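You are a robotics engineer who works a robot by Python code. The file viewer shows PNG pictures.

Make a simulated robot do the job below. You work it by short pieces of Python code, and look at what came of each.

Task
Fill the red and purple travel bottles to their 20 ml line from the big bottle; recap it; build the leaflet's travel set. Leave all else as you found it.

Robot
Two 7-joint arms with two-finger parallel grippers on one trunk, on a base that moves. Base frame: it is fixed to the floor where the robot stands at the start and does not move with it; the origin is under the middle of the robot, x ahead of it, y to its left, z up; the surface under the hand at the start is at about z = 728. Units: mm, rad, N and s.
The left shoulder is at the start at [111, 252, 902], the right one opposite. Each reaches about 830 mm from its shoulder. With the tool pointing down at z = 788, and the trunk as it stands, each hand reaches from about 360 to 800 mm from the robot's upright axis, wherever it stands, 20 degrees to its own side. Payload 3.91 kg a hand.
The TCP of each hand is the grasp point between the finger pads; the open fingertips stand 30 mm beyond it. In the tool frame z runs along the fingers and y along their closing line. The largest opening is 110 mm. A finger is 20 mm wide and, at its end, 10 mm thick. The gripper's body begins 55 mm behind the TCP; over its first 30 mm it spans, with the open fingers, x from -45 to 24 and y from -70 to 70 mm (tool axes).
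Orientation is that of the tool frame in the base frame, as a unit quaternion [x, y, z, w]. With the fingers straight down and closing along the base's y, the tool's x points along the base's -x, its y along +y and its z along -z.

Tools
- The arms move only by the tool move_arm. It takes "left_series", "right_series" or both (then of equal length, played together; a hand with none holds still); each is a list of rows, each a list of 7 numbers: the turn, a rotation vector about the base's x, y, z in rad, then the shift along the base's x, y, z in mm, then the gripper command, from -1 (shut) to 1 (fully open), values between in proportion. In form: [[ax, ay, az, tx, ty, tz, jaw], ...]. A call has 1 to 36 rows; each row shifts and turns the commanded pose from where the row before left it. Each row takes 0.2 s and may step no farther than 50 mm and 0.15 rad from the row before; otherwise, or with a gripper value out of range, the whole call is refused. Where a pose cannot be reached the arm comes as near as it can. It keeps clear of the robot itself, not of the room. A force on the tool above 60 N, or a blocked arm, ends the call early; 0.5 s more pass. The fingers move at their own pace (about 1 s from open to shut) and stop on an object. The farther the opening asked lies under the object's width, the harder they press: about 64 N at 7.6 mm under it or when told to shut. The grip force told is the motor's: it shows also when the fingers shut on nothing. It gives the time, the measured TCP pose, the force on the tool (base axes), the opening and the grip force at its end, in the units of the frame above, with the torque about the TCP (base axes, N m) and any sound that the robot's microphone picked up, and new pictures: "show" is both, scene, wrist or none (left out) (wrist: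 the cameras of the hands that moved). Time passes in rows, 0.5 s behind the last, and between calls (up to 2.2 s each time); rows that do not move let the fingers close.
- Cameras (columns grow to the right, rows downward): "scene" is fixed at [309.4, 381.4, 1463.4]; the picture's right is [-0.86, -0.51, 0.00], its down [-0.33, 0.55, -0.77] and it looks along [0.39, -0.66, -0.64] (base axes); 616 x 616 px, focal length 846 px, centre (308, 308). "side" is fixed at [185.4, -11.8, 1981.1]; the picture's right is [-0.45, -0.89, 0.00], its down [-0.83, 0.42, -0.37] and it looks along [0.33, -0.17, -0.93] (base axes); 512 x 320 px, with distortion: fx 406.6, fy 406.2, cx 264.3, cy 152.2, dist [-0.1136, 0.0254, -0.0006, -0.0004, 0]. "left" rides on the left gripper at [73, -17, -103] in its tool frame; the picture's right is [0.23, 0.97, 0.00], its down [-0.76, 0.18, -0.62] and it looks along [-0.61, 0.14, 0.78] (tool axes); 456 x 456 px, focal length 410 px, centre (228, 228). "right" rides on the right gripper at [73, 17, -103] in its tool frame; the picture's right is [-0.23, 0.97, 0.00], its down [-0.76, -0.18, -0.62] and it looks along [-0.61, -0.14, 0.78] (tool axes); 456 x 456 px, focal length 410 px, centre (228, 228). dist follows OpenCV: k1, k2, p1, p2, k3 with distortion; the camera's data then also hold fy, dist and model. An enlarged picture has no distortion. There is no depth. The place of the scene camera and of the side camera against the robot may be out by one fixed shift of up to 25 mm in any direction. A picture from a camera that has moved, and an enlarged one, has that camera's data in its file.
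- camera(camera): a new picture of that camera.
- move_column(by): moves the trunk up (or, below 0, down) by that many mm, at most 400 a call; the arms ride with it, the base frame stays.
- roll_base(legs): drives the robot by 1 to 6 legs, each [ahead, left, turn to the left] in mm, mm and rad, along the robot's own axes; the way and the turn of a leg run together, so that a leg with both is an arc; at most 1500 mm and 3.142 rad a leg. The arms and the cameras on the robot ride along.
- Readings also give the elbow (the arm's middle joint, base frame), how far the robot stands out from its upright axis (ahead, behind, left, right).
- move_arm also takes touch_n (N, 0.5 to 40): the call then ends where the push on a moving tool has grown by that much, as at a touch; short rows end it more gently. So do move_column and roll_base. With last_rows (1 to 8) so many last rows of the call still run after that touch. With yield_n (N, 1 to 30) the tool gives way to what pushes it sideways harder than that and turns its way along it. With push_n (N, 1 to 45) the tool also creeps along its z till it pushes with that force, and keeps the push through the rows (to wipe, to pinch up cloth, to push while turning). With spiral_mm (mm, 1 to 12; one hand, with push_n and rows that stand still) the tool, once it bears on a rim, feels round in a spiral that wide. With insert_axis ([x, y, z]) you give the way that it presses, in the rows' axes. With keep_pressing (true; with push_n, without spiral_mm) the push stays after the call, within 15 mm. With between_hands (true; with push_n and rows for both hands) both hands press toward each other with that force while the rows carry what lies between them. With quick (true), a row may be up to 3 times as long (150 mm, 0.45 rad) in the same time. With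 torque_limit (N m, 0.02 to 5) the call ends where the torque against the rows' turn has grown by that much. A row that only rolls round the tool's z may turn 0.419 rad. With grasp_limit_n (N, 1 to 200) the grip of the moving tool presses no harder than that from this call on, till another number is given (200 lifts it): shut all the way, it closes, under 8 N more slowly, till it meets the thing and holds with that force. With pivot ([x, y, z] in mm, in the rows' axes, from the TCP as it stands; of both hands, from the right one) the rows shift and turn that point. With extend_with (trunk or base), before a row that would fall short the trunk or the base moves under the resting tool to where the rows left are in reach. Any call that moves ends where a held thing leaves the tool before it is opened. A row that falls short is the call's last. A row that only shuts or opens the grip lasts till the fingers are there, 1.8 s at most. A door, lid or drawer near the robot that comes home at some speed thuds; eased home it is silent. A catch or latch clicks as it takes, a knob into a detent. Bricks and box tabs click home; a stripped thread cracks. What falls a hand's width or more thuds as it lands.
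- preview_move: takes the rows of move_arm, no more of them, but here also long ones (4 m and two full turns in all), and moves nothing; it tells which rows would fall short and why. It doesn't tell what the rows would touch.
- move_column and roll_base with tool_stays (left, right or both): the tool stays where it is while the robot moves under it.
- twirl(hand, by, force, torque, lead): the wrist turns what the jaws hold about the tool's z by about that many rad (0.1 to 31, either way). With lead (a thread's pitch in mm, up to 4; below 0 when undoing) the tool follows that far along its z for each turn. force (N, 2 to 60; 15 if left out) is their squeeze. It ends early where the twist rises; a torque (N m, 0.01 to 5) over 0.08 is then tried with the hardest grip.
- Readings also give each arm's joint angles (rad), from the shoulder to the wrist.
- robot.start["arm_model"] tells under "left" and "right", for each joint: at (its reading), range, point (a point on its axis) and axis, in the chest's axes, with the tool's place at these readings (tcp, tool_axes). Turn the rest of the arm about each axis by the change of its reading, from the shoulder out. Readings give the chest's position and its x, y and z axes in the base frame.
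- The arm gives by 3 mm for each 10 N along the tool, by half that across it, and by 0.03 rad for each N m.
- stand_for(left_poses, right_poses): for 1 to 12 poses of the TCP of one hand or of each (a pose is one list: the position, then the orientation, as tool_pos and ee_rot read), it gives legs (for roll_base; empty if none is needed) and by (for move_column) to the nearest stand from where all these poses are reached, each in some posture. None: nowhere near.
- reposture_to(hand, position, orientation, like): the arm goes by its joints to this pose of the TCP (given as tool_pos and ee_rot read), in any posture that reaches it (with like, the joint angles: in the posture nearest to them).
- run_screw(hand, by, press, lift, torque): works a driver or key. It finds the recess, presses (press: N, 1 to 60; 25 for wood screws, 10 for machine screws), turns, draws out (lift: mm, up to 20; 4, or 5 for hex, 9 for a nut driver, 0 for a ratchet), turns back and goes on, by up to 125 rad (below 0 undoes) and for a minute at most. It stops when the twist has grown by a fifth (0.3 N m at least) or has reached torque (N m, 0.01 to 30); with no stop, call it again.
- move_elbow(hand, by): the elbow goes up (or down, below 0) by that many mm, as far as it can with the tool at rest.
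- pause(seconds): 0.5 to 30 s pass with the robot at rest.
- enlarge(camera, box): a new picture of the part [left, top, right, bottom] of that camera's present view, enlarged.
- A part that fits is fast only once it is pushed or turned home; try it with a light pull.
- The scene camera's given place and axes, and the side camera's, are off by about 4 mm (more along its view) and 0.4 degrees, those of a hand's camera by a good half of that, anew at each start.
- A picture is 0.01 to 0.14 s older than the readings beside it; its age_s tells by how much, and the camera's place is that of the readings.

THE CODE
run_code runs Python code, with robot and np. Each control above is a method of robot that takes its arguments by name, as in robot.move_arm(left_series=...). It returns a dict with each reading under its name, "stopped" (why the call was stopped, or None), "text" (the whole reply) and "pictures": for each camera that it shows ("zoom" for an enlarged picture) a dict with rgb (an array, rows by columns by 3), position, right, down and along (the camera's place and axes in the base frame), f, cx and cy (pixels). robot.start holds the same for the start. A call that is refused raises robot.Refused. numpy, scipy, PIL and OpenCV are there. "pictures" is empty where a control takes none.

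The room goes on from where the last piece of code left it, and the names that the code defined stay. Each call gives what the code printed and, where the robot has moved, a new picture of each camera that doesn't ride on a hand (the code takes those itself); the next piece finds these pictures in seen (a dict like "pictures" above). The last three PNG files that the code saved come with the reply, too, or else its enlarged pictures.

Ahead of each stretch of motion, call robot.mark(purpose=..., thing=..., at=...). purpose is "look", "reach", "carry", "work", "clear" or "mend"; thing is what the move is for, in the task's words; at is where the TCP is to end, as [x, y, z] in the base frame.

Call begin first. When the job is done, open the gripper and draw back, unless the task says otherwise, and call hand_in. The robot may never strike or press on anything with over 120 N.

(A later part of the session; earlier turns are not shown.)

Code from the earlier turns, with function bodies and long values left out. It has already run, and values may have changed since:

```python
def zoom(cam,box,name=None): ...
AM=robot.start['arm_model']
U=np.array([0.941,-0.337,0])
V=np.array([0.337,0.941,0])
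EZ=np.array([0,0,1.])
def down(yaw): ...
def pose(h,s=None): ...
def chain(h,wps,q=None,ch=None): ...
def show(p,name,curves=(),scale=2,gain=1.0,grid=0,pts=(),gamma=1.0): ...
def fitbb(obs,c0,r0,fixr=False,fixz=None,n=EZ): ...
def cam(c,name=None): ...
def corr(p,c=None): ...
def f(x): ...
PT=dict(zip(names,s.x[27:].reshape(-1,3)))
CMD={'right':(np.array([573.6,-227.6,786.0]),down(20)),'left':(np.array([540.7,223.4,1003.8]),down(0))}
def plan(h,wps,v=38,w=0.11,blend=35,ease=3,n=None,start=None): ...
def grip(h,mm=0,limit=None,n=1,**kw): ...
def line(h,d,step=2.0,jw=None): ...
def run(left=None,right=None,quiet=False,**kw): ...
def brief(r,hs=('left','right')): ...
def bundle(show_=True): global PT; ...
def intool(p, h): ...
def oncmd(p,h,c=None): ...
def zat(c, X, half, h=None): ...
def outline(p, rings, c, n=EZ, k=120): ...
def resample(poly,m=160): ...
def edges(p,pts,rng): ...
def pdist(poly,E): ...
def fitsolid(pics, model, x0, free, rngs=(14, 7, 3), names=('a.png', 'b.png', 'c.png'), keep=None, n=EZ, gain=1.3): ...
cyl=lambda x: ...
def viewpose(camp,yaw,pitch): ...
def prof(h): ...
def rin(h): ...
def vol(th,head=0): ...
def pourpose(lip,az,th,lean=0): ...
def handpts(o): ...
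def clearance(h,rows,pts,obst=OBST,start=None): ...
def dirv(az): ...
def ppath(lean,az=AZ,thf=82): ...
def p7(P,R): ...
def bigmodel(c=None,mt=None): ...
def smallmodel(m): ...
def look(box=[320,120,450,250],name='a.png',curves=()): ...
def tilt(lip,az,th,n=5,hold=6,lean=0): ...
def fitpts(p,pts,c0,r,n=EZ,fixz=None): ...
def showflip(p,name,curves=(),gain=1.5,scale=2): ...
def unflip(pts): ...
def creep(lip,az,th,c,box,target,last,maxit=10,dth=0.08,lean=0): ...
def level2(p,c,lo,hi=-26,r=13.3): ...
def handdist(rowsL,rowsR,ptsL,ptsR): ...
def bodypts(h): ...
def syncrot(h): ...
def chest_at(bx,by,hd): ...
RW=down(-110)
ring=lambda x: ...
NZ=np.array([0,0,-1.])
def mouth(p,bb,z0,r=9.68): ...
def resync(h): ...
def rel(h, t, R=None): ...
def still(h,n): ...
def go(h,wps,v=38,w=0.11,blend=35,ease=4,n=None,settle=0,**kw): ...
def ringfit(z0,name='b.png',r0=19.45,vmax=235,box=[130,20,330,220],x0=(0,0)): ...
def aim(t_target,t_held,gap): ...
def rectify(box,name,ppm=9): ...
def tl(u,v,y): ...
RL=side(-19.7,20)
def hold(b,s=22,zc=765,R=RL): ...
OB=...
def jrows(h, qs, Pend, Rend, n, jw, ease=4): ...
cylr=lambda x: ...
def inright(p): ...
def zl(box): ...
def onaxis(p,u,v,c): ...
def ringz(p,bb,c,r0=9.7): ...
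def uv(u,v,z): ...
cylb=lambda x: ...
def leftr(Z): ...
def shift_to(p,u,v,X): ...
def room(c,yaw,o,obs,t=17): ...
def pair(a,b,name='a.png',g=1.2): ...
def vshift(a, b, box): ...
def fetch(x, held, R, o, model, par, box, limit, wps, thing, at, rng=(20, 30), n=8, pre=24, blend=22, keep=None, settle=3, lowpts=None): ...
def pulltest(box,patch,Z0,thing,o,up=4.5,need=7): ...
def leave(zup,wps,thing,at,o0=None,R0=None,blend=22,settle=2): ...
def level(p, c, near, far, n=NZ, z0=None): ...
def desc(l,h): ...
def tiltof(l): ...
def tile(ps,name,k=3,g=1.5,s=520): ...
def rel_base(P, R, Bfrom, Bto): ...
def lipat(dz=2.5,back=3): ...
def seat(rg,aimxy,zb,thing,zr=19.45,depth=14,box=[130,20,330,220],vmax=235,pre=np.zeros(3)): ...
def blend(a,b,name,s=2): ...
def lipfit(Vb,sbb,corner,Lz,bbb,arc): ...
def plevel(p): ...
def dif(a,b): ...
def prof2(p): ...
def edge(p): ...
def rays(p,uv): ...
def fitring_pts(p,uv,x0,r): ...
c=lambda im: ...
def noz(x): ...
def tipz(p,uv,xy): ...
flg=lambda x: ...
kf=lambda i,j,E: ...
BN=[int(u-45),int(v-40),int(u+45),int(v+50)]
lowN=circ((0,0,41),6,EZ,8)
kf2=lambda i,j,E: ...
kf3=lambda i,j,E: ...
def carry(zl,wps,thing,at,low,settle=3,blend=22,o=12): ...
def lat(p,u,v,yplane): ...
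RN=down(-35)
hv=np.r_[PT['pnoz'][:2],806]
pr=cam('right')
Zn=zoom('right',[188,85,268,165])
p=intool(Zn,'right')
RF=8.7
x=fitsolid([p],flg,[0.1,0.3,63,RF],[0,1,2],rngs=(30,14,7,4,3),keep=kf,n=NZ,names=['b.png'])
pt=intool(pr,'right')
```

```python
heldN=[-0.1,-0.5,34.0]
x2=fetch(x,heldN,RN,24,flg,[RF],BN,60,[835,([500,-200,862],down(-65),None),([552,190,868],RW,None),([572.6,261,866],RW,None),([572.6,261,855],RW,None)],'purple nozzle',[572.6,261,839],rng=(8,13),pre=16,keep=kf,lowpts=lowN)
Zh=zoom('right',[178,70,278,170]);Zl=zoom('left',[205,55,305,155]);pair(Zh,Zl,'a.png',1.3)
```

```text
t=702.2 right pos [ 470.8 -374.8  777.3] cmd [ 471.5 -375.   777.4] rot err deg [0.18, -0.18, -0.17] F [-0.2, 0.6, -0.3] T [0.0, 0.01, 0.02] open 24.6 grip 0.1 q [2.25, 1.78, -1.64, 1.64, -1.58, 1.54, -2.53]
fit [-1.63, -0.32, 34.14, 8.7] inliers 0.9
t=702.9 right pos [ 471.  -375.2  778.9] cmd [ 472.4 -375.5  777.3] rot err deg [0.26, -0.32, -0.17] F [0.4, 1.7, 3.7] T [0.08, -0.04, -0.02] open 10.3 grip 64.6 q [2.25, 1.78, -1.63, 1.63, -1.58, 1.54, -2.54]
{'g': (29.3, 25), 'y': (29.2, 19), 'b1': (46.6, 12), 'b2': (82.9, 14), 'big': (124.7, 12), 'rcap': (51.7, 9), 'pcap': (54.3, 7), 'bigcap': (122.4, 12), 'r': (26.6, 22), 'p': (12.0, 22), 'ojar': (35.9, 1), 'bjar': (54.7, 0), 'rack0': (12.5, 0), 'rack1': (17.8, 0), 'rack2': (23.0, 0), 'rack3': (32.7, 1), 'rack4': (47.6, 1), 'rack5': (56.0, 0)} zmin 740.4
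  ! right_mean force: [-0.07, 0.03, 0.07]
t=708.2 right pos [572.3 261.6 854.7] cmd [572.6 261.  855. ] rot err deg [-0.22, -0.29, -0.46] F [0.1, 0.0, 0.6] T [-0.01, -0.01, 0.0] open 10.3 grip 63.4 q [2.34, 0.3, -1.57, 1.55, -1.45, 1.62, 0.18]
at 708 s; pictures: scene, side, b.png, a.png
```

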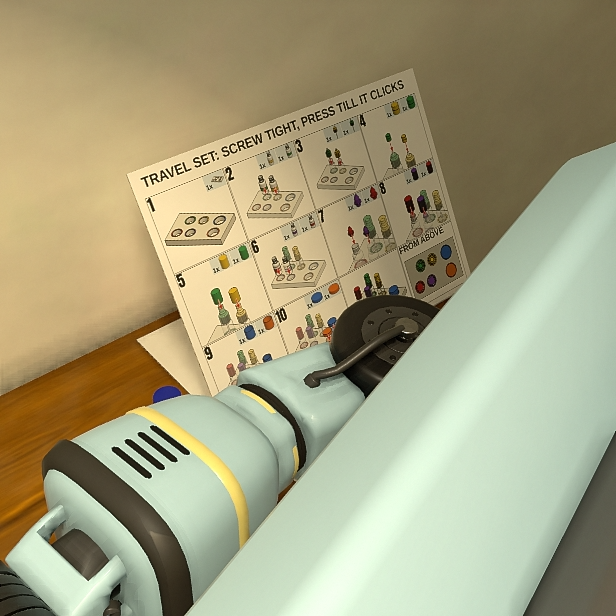

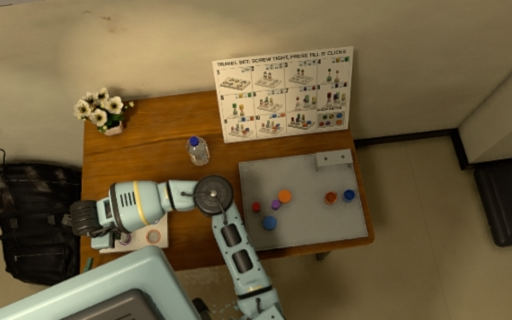

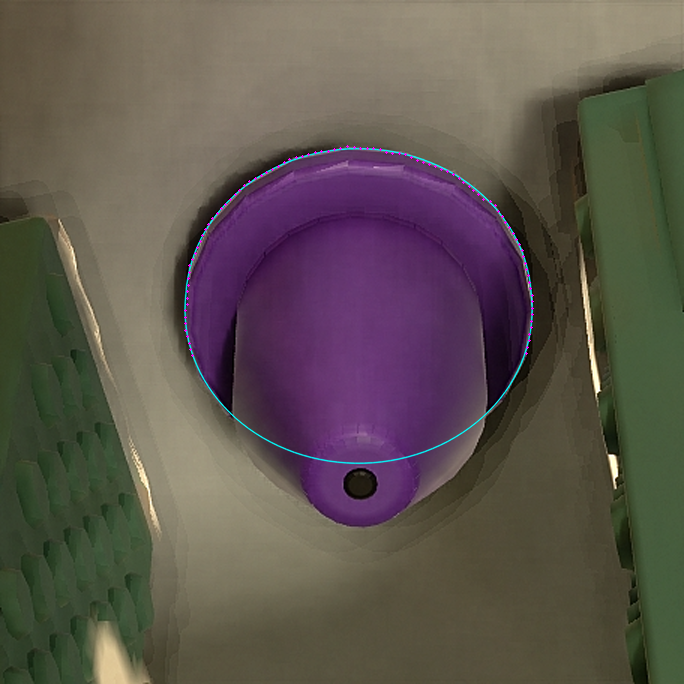

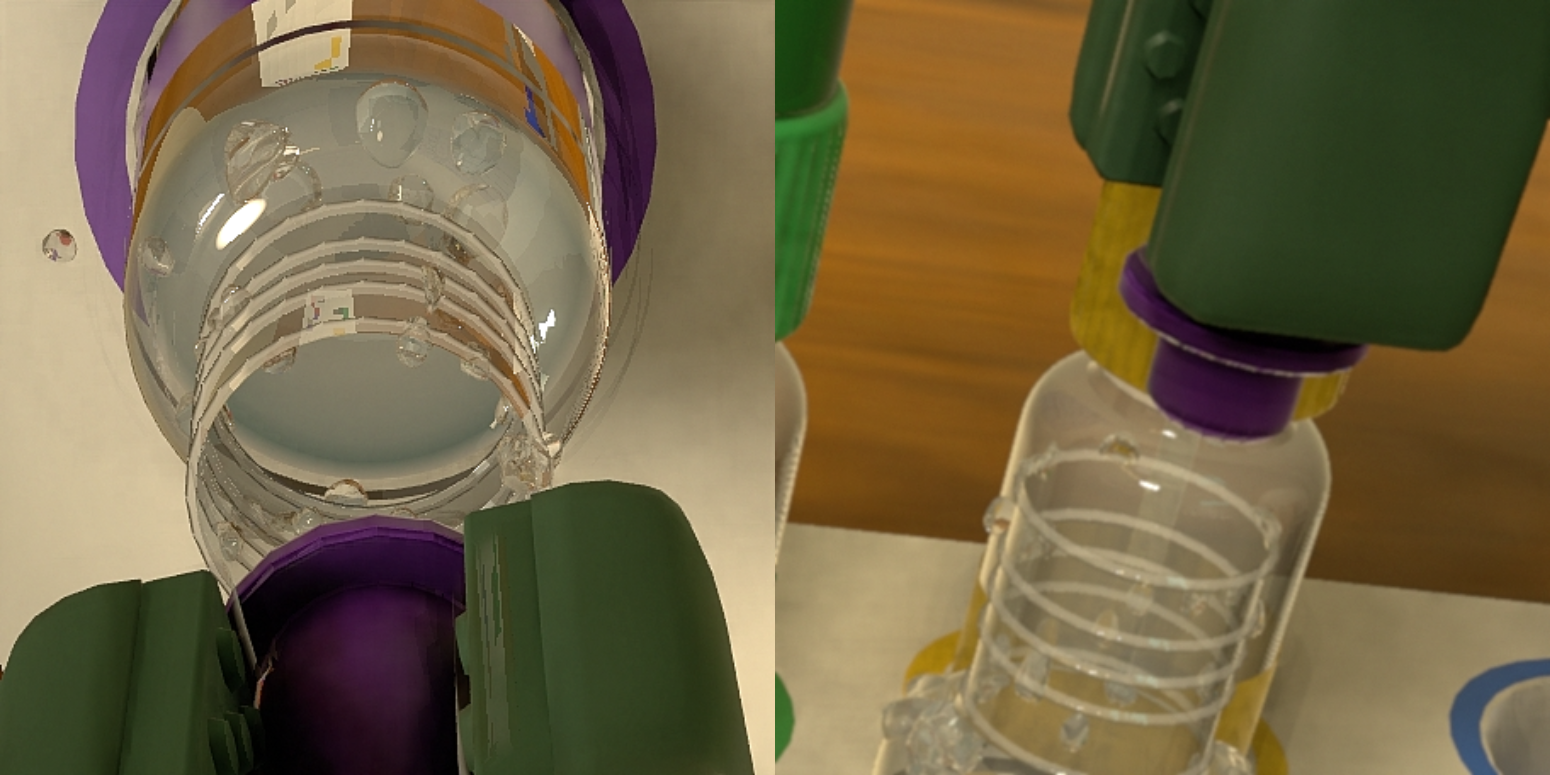

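```python
ph=intool(Zh,'right');pl_=leftr(Zl)
m_uv=np.array([(197,545),(186,490),(190,440),(205,400),(240,358),(290,328),(340,317),(380,316),(420,321),(470,343),(510,378),(540,425)])/1.7
mr=fitpts(ph,m_uv,[0,0,52],9.68,n=NZ);print('mouth right',mr)
xm=fitsolid([ph],ring,[*mr[0],9.68],[0,1,2],rngs=(4,3),keep=lambda i,j,E:(E[:,1]<250)|((E[:,0]<150)&(E[:,1]<320)),n=NZ,names=['a.png'])
xf=fitsolid([ph],flg,[0.3,-0.4,32.5,8.7],[0,1],rngs=(10,6,4,3),keep=lambda i,j,E:(E[:,1]<345)&(E[:,0]>145)&(E[:,0]<268),n=NZ,names=['b.png'])
print(np.round(pl_['position'],1))
ml=fitbb([(pl_,[(1014-775)/1.7,(1283-775)/1.7,448/1.7,590/1.7])],[0,0,52],9.68,fixr=True,n=NZ);print('mouth left',ml)
for nm,u,v,yp in(('mouth c',1148.5,519,-0.4),('flange L',1119,290,-.4),('flange R',1368,352,-.4),('plug L',1147,385,-.4),('plug R',1297,410,-.4),('plug bottom',1222,440,-5.6),('flange front',1240,365,-9)):
    print(nm,np.round(lat(pl_,(u-775)/1.7,v/1.7,yp),2))
Zt=zoom('right',BN);show(Zt,'c.png',scale=1.5 if False else 2,gain=1.6)
```

```text
mouth right (array([ 1.4, -0.8, 52. ]), [-0.01, -0.1, -0.01, 0.1, 0.1, 0.05, -0.09, -0.11, -0.0, 0.01, -0.01, 0.06, 0.0])
fit [1.34, -0.71, 51.4, 9.68] inliers 0.97
fit [-0.06, -0.17, 32.5, 8.7] inliers 1.0
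[  82.5 -192.7  -42.1]
mouth left ([0.42, -2.68, 56.54, 9.68], [0.03, -0.03, -0.07, 0.06, -0.0])
mouth c [-0.6 -0.4 57.9]
flange L [ 6.3 -0.4 41.6]
flange R [-12.7  -0.4  43.6]
plug L [ 2.4 -0.4 48. ]
plug R [-8.9 -0.4 48.5]
plug bottom [-1.8 -5.6 48.8]
flange front [ 0.1 -9.  41.8]
at 708 s; pictures: a.png, b.png, c.png
```

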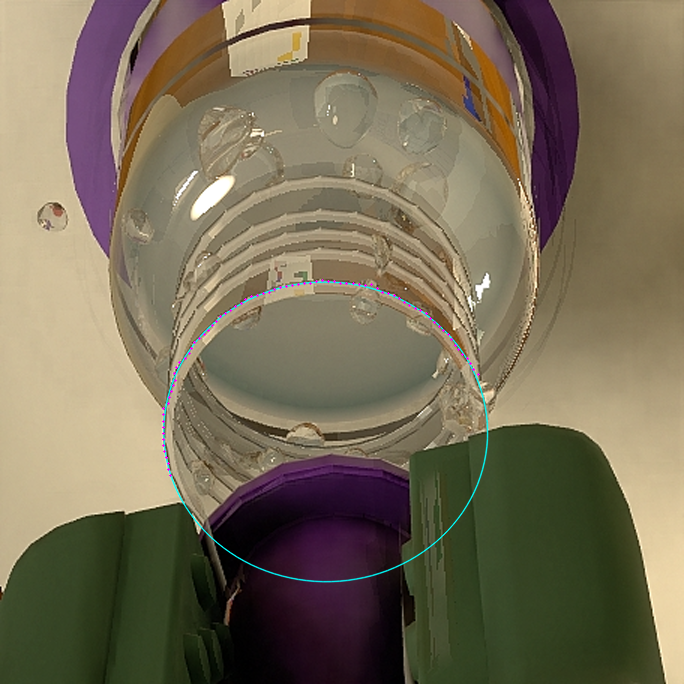

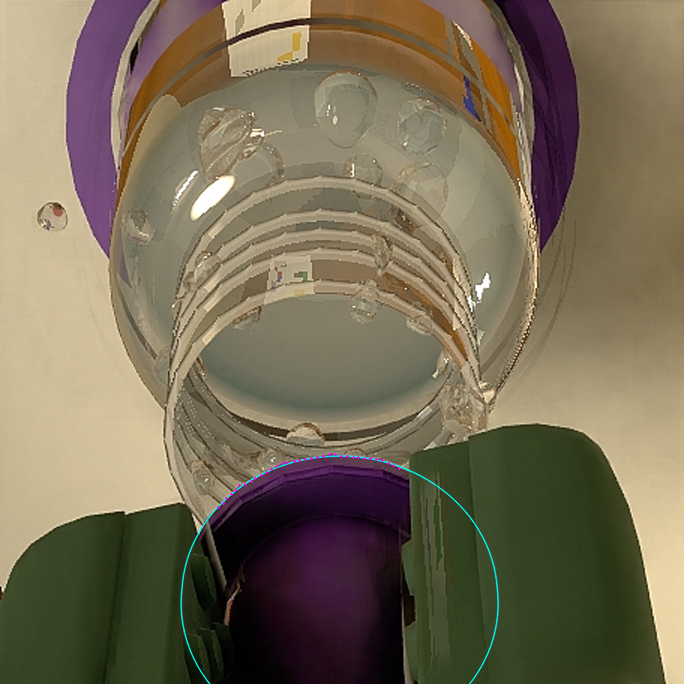

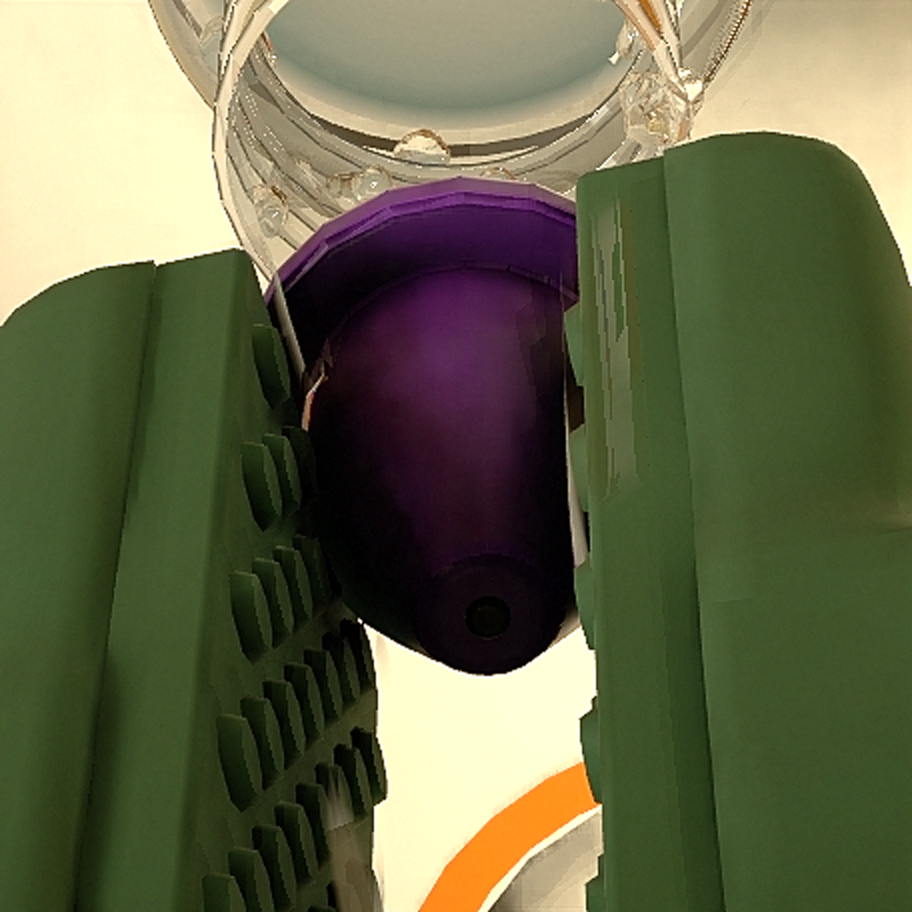

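```python
tg=aim([2.5*0.9,-0.6*0.85,0],[0,0,0],-12.3)
r=go('right',[(tg+[0,0,7],RW,None),(tg,RW,None)],n=5,ease=2,blend=3,settle=1)
Zh=zoom('right',[178,90,278,190]);Zl=zoom('left',[205,75,305,175]);pair(Zh,Zl,'a.png',1.3)
ph=intool(Zh,'right')
x=fitsolid([ph],ring,[0.06,-0.6,38,9.68],[0,1],rngs=(6,4,3),keep=lambda i,j,E:E[:,1]<205,n=NZ,names=['b.png'])
```

```text
t=709.5 right pos [572.  264.3 841.6] cmd [572.9 263.3 842.7] rot err deg [-0.22, -0.29, -0.46] F [-0.3, 0.2, 0.1] T [-0.01, -0.01, 0.0] open 10.3 grip 63.5 q [2.32, 0.3, -1.58, 1.55, -1.47, 1.6, 0.18]
fit [-0.48, -0.1, 38.0, 9.68] inliers 0.89
at 710 s; pictures: scene, side, a.png, b.png
```

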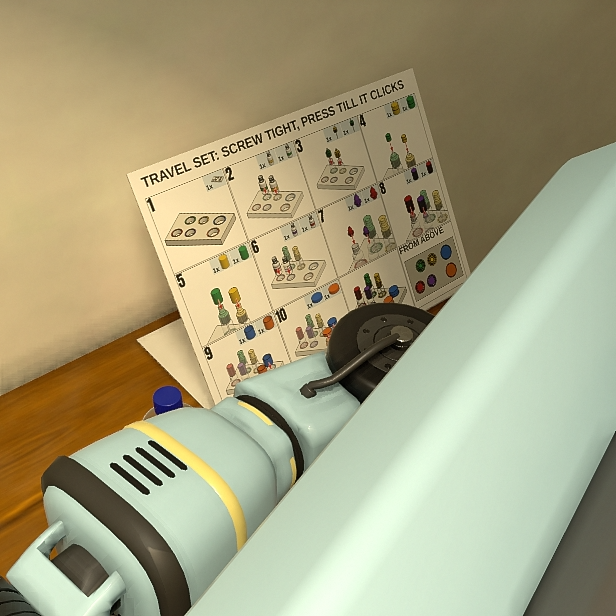

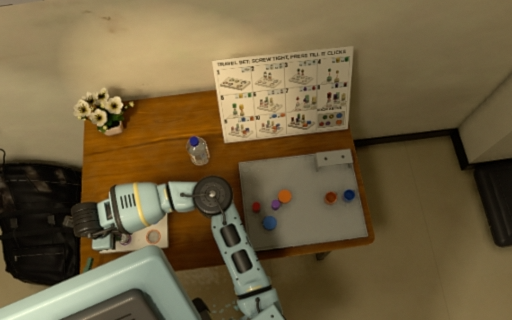

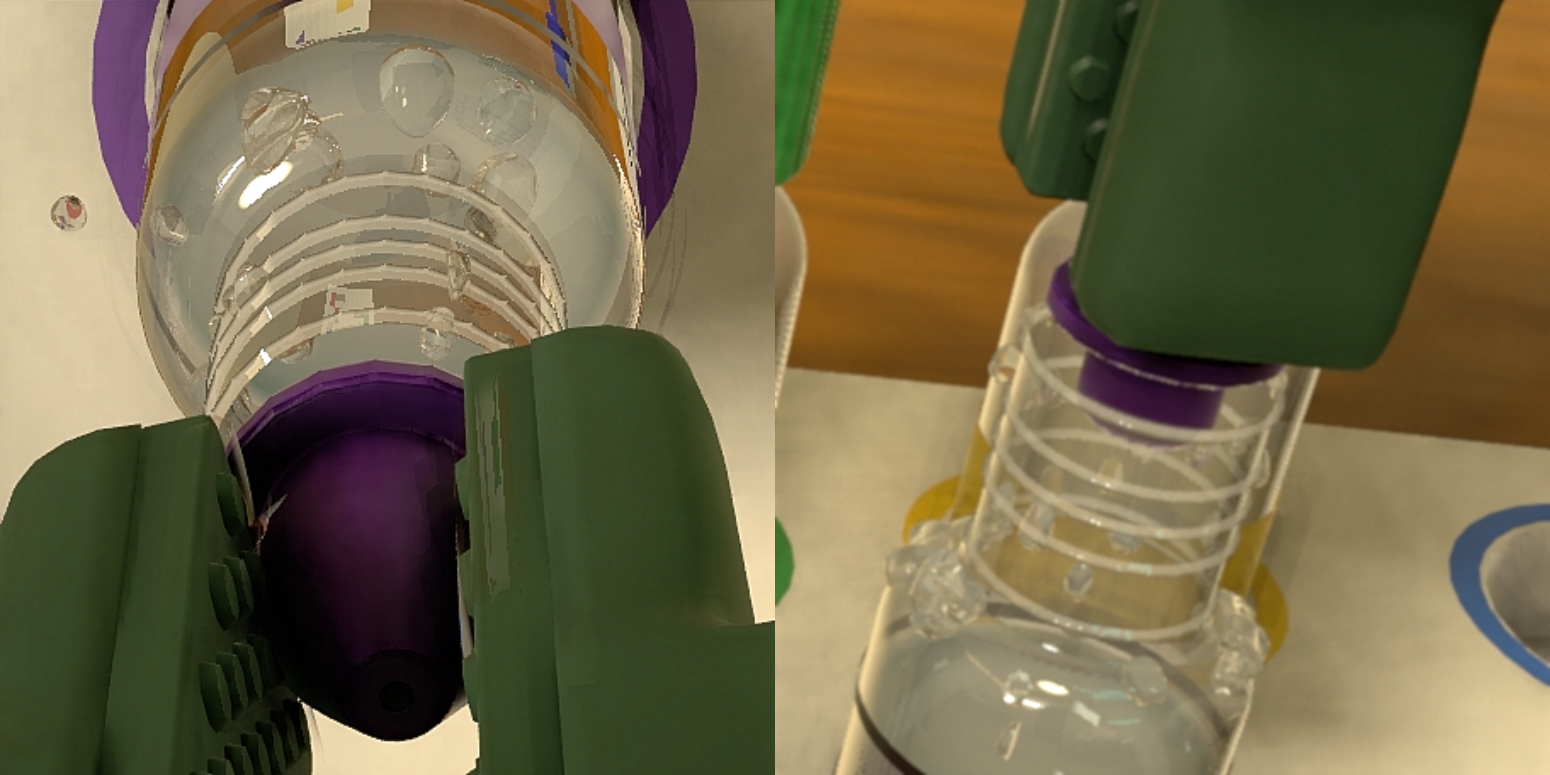

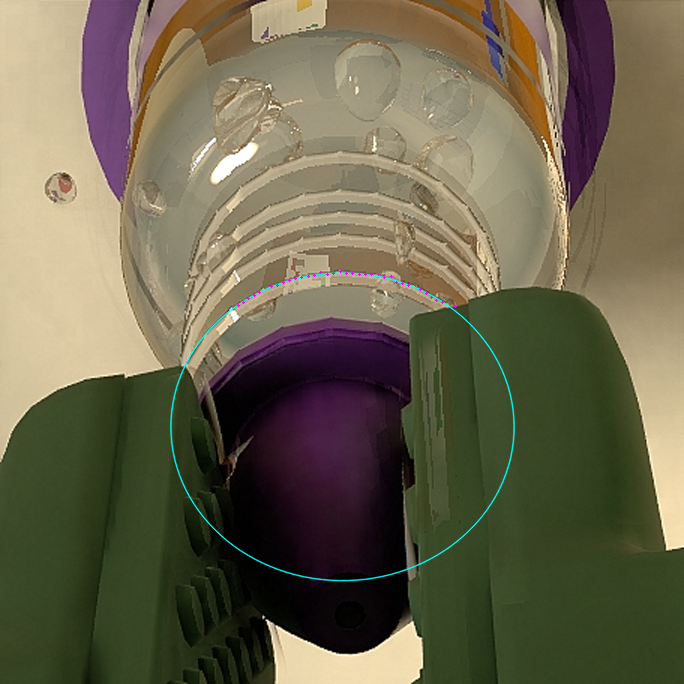

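```python
robot.mark(purpose='work',thing='purple nozzle',at=[572.9,263.3,838])
r=run(right=line('right',[0,0,-14],1.3),touch_n=14)
snap='snap' in r['text'];print(snap)
bx=[190,100,290,200];Z0=zoom('left',bx);Zl=zoom('left',[205,75,305,175]);show(Zl,'b.png',scale=2,gain=1.3)
if snap:
    ok=pulltest(bx,[120,330,310,440],Z0,'purple nozzle',30);print(ok,CMD['right'][0])
```

```text
! heard: snap
  ! stopped in row 9 (right hand): the force on the tool changed by as much as was asked; the commanded pose now lies on the row's line, as far along as the tool got
t=712.0 right pos [573.5 263.2 840.7] cmd [572.9 263.3 840.7] rot err deg [-0.34, -0.52, -0.46] F [-0.2, 0.1, 2.0] T [-0.02, 0.0, 0.01] open 10.3 grip 64.3 q [2.32, 0.3, -1.58, 1.55, -1.48, 1.6, 0.18]
True
patch moved (np.int64(19), np.int64(-26)) force [0.4, -0.7, -0.9]
True [572.9 263.3 841.1]
at 714 s; pictures: scene, side, b.png, a.png
```

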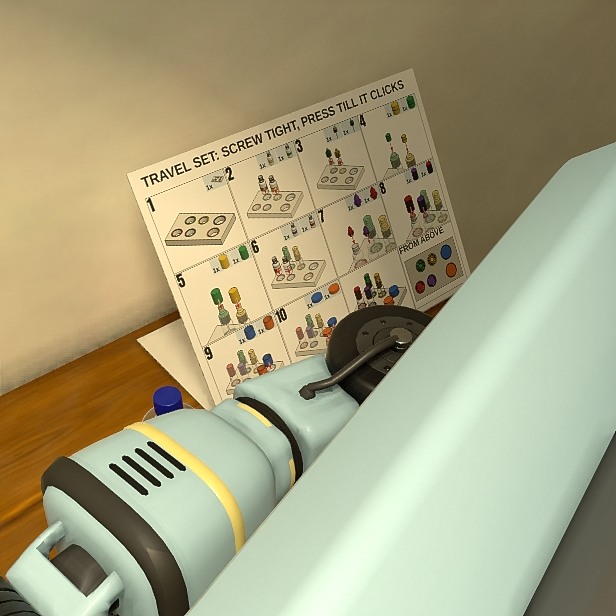

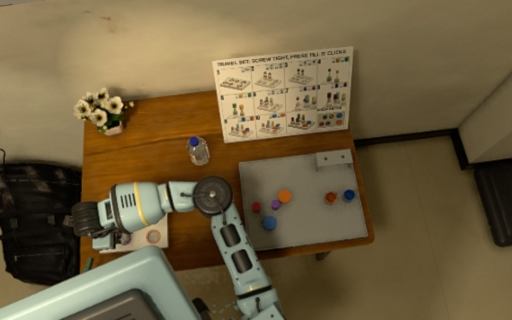

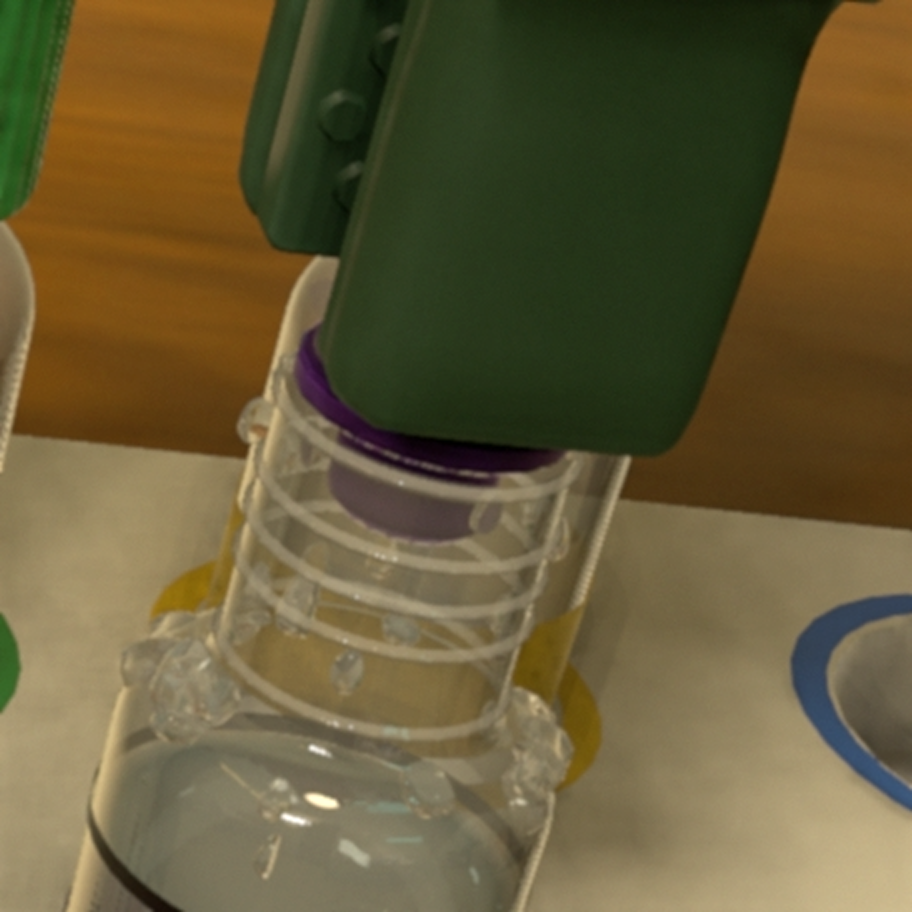

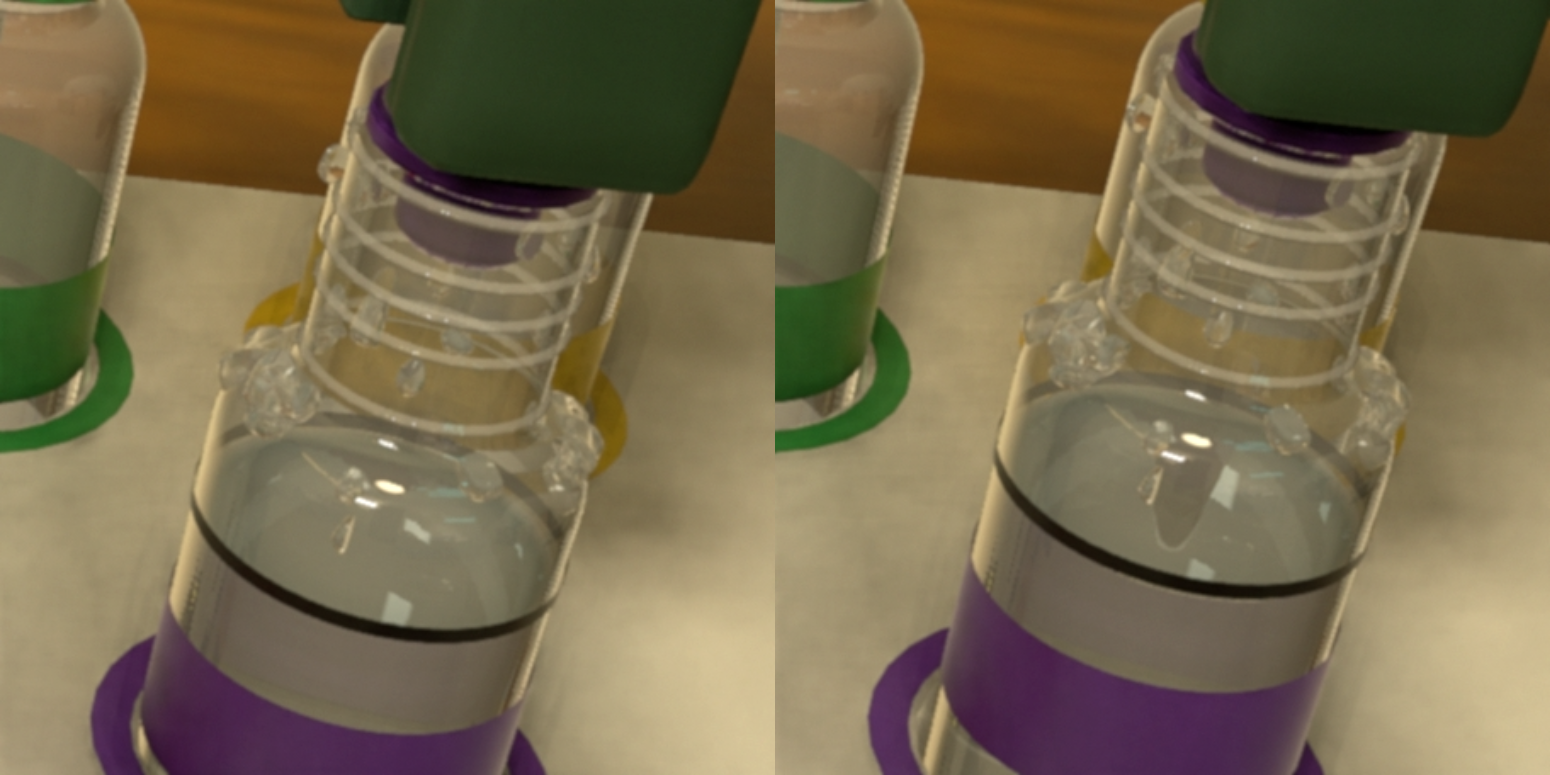

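```python
OB['p']=(np.array([573.,263.,818.]),14.7)
zL=RL[:,2];RED=np.array([590.,307.6]);PURP=np.array([572.,261.5])
hv=np.r_[PT['rcap'][:2],823]
P0_=CMD['right'][0]
rr=plan('right',[([P0_[0],P0_[1],868],RW,30),([556,195,872],RW,36),([490,-110,852],RW,38),(hv+[0,0,12],RW,38),(hv,RW,38)],v=42,blend=22,ease=4)
preL=hold(RED,s=58)
rl=still('left',5)+plan('left',[(preL-12*zL,RL,39),(preL,RL,39)],v=8,blend=10,ease=3)
n=max(len(rr),len(rl))+2
rr+=[[0]*6+[rr[-1][6]]]*(n-len(rr));rl+=[[0]*6+[rl[-1][6]]]*(n-len(rl));print(n,preL)
clearance('right',rr,handpts(38),{k:OB[k] for k in('g','y','r','b1','b2','rcap','pcap')})
clearance('left',rl,handpts(39),{k:OB[k] for k in('g','y','r','p')})
print(handdist(rl,rr,np.vstack([handpts(80),bodypts('left')]),np.vstack([handpts(38),bodypts('right')])))
print(robot.preview_move(left_series=rl,right_series=rr)['text'])
```

```text
18 [538.7 326.  784.8]
{'g': (14.4, 0), 'y': (16.5, 2), 'r': (26.8, 0), 'b1': (43.1, 9), 'b2': (77.3, 7), 'rcap': (23.8, 14), 'pcap': (46.6, 17)} zmin 793.0
{'g': (68.9, 15), 'y': (80.9, 17), 'r': (15.9, 17), 'p': (13.8, 15)} zmin 761.4
[45, 51, 54, 68, 97, 133, 171, 196, 223, 255, 290, 319, 332, 333, 331, 331, 331, 331]
every row is in reach
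at 714 s; pictures: scene, side
```

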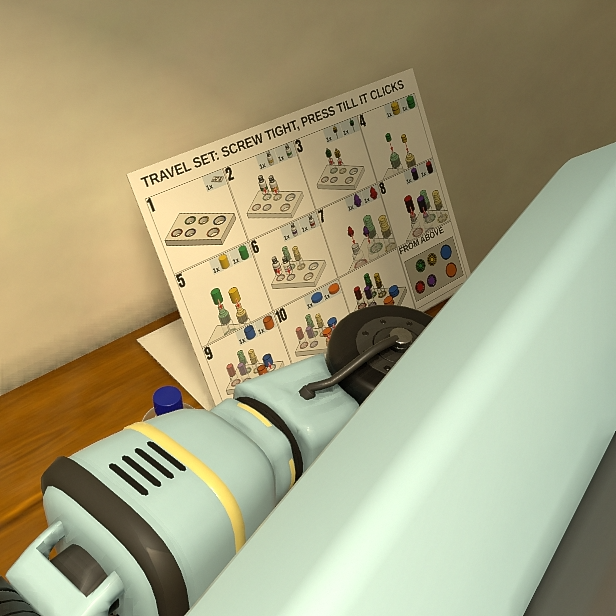

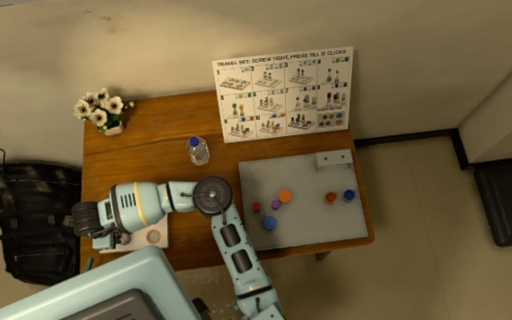

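```python
robot.mark(purpose='reach',thing='red cap, and red bottle to hold it',at=[481,-140,783])
r=run(left=rl,right=rr)
Zc=zoom('right',[168,75,288,195]);pl=cam('left');pair(Zc,pl,'a.png',1.3)
p=intool(Zc,'right')
x=fitsolid([p],cylr,[0.3,-0.4,52,12.6,37],[0,1,2,4],rngs=(30,14,7,4,3),n=NZ,names=['b.png'])
print(fitbb([(intool(pl,'left'),[233.5,299.5,67,117])],[30,0,10],9.68,fixr=True,n=RL.T@EZ))
```

```text
! left_mean force: [-0.29, 0.51, -0.03]
  ! right_mean force: [0.12, 0.31, 0.23]
t=717.8 left pos [537.7 324.5 787.1] cmd [538.7 326.  784.8] rot err deg [-0.27, 0.92, -0.99] F [0.2, 0.8, 0.3] T [0.03, 0.0, -0.01] open 39.2 grip 0.1 q [1.94, 0.61, -1.75, 2.26, -0.04, -1.18, -1.59]
t=717.8 right pos [ 480.7 -140.4  821. ] cmd [ 481. -140.  823.] rot err deg [-0.32, 0.06, -0.36] F [0.6, -0.6, -0.7] T [-0.01, 0.01, -0.02] open 37.4 grip 0.0 q [2.26, 1.54, -1.54, 2.18, -1.52, 1.65, -0.44]
fit [-0.68, 0.02, 48.59, 12.6, 36.65] inliers 0.9
([35.16, 2.87, 10.36, 9.68], [-0.1, 0.1, 0.14, -0.13, -0.0])
at 718 s; pictures: scene, side, a.png, b.png
```

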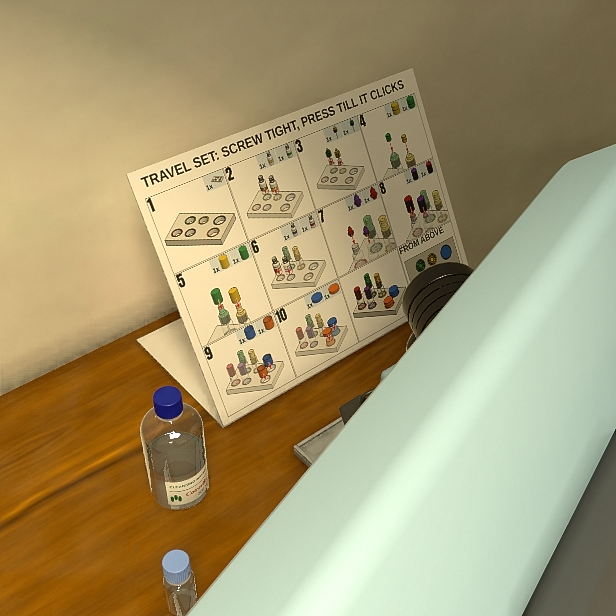

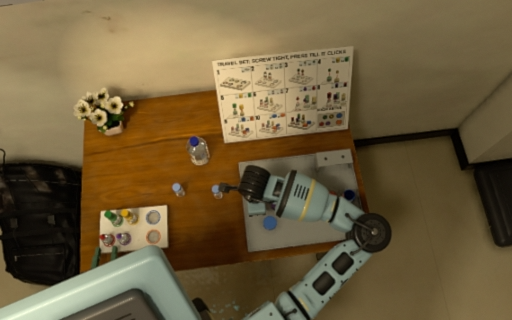

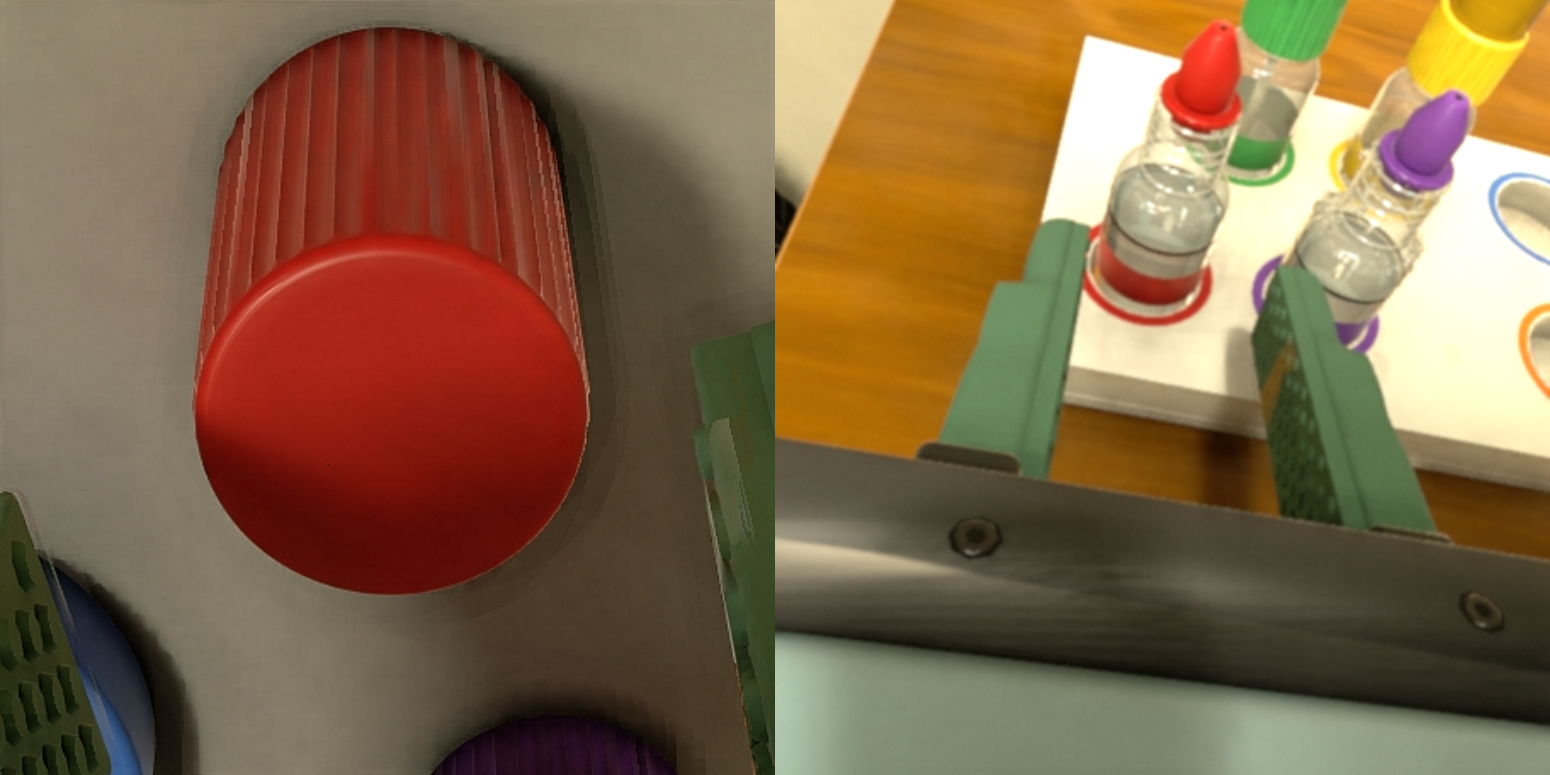

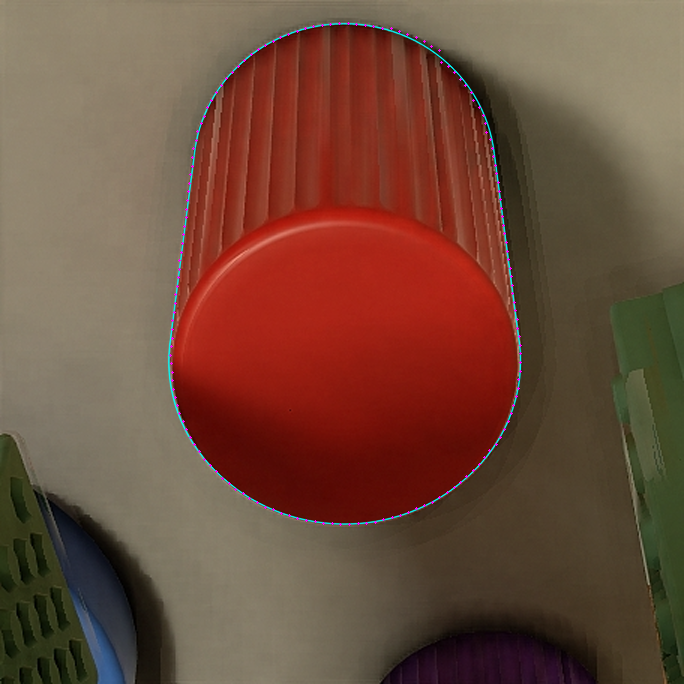

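```python
xcap=x.copy()
Zl=zoom('left',[205,5,305,105]);show(Zl,'a.png',scale=2,gain=1.1,grid=50)
nL=RL.T@EZ
pL=intool(Zl,'left')
flgU=lambda x:[([(0,x[3]-.35),(-.35,x[3]),(-1.15,x[3]),(-1.5,x[3]-.35)],x[:3])]
x0=np.array([35.2,2.9,10.4])+[0,0,36]+nL*1.8
xl=fitsolid([pL],flgU,[*x0,8.75],[0,1,2],rngs=(25,12,6,3),keep=lambda i,j,E:E[:,1]>E[:,1].min()+0.22*(E[:,1].max()-E[:,1].min()),n=nL,names=['b.png'])
```

```text
fit [36.51, 1.39, 45.55, 8.75] inliers 0.59
at 718 s; pictures: a.png, b.png
```

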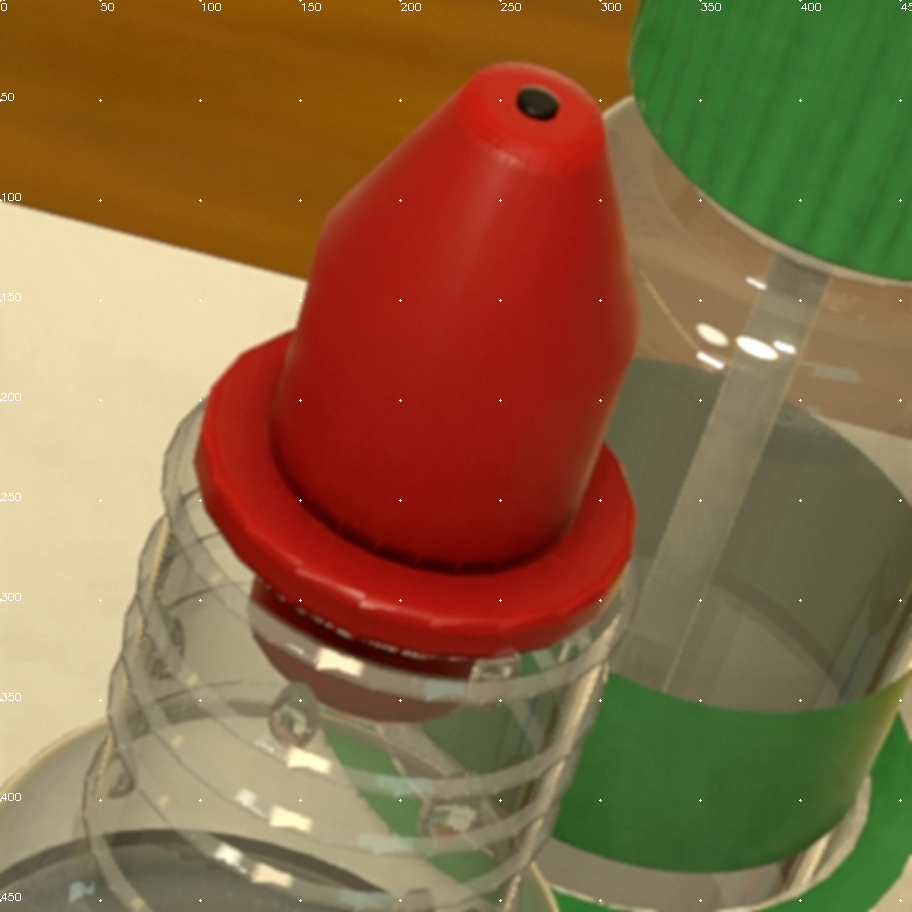

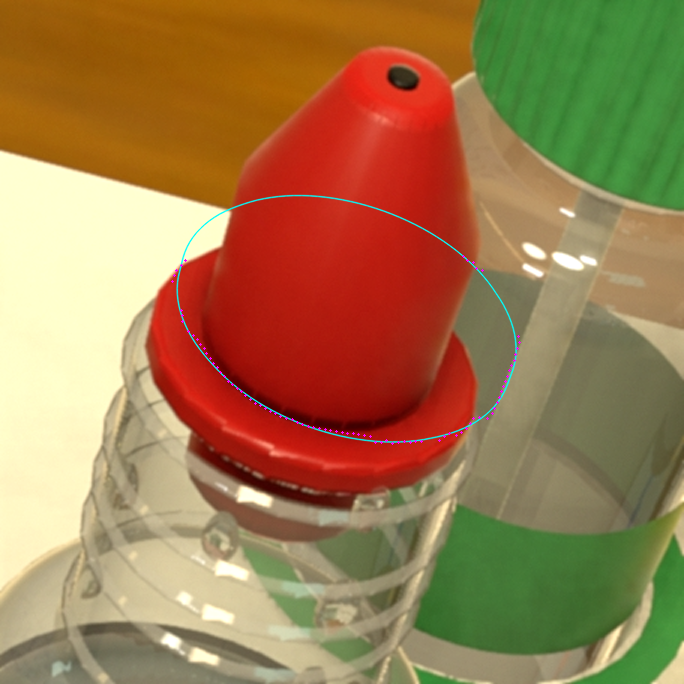

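```python
nL=pose('left')[1].T@EZ
m=fitpts(pL,[(81,243),(90,212),(108,294),(160,331),(232,350),(285,335),(312,308),(318,288)],[35,2,46],9.68,n=nL);print(m)
xl=fitsolid([pL],flgU,[*(m[0]+nL*1.9),8.75],[0,1,2],rngs=(8,5,3),keep=lambda i,j,E:E[:,1]>E[:,1].min()+0.3*(E[:,1].max()-E[:,1].min()),n=nL,names=['b.png'])
print(xl[:3]-nL*1.9)
REFM=np.array([35.16,2.87,10.36])
print('shift in base',np.round(pose('left')[1]@(m[0]-REFM),1), 'hold',hold(RED),CMD['left'][0]+pose('left')[1]@(m[0]-REFM))
```

```text
(array([30.2,  0.6, 50.8]), [0.07, -0.03, -0.08, -0.03, 0.21, -0.18, -0.09, 0.12, 0.0])
fit [32.8, 0.61, 48.33, 8.75] inliers 0.66
[31.   0.6 49. ]
shift in base [ 34.5 -10.8 -19. ] hold [570.5 314.6 772.5] [573.2 315.2 765.9]
at 718 s; pictures: b.png
```

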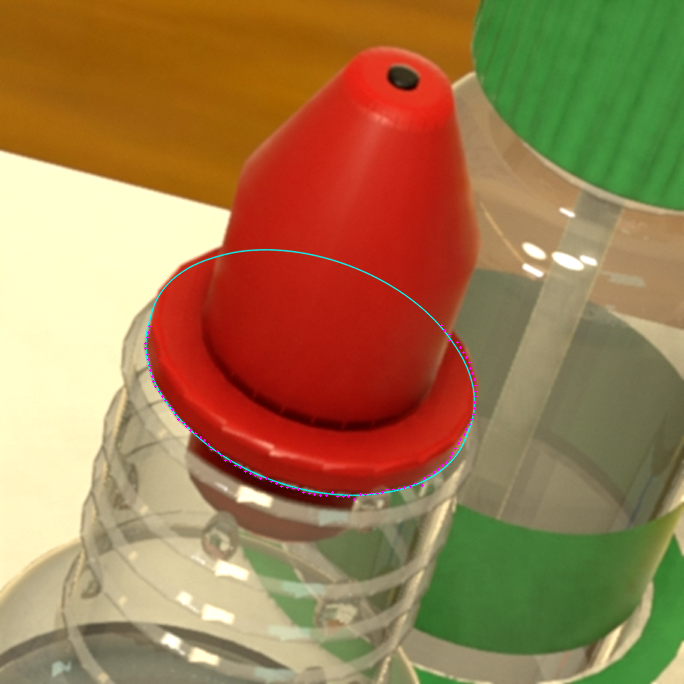

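```python
mm=np.array([30.8,0.6,49.3]);RLm=pose('left')[1]
tgL=CMD['left'][0]+RLm@(mm-REFM)+[0,0,2.0];print(tgL)
heldC=np.array([0.3,-0.4,12.5]);tgR=aim(xcap[:3],heldC,0)
rl=plan('left',[(tgL-27*zL,RL,39),(tgL,RL,39)],n=8,ease=3,blend=6)+still('left',1)
rr=plan('right',[(tgR+[0,0,24],RW,38),(tgR,RW,38)],n=8,ease=3,blend=6)+still('right',1)
r=run(left=rl,right=rr)
BC=[148,85,308,245]
Zc=zoom('right',BC);x2=fitsolid([intool(Zc,'right')],cylr,[*heldC,12.6,36.6],[0,1,2],rngs=(20,10,5,3),n=NZ,names=['b.png'])
Zl=zoom('left',[215,30,335,150]);show(Zl,'a.png',scale=2,gain=1.1,grid=50)
show(cam('left'),'c.png',scale=2)
```

```text
[572.  315.6 768.9]
t=719.7 left pos [571.4 314.1 772.6] cmd [572.  315.6 768.9] rot err deg [-0.27, 0.92, -0.99] F [-1.0, 0.1, 0.5] T [0.0, 0.0, -0.02] open 39.2 grip 0.0 q [1.92, 0.55, -1.74, 2.11, -0.04, -1.09, -1.59]
t=719.7 right pos [ 481.7 -140.8  784.5] cmd [ 481.  -141.3  786.9] rot err deg [-0.32, 0.06, -0.36] F [0.0, 0.1, 0.5] T [-0.04, 0.0, -0.01] open 37.4 grip 0.0 q [2.19, 1.55, -1.58, 2.18, -1.59, 1.55, -0.44]
fit [-0.22, -0.08, 12.72, 12.6, 36.6] inliers 0.89
at 720 s; pictures: scene, side, b.png, a.png, c.png
```

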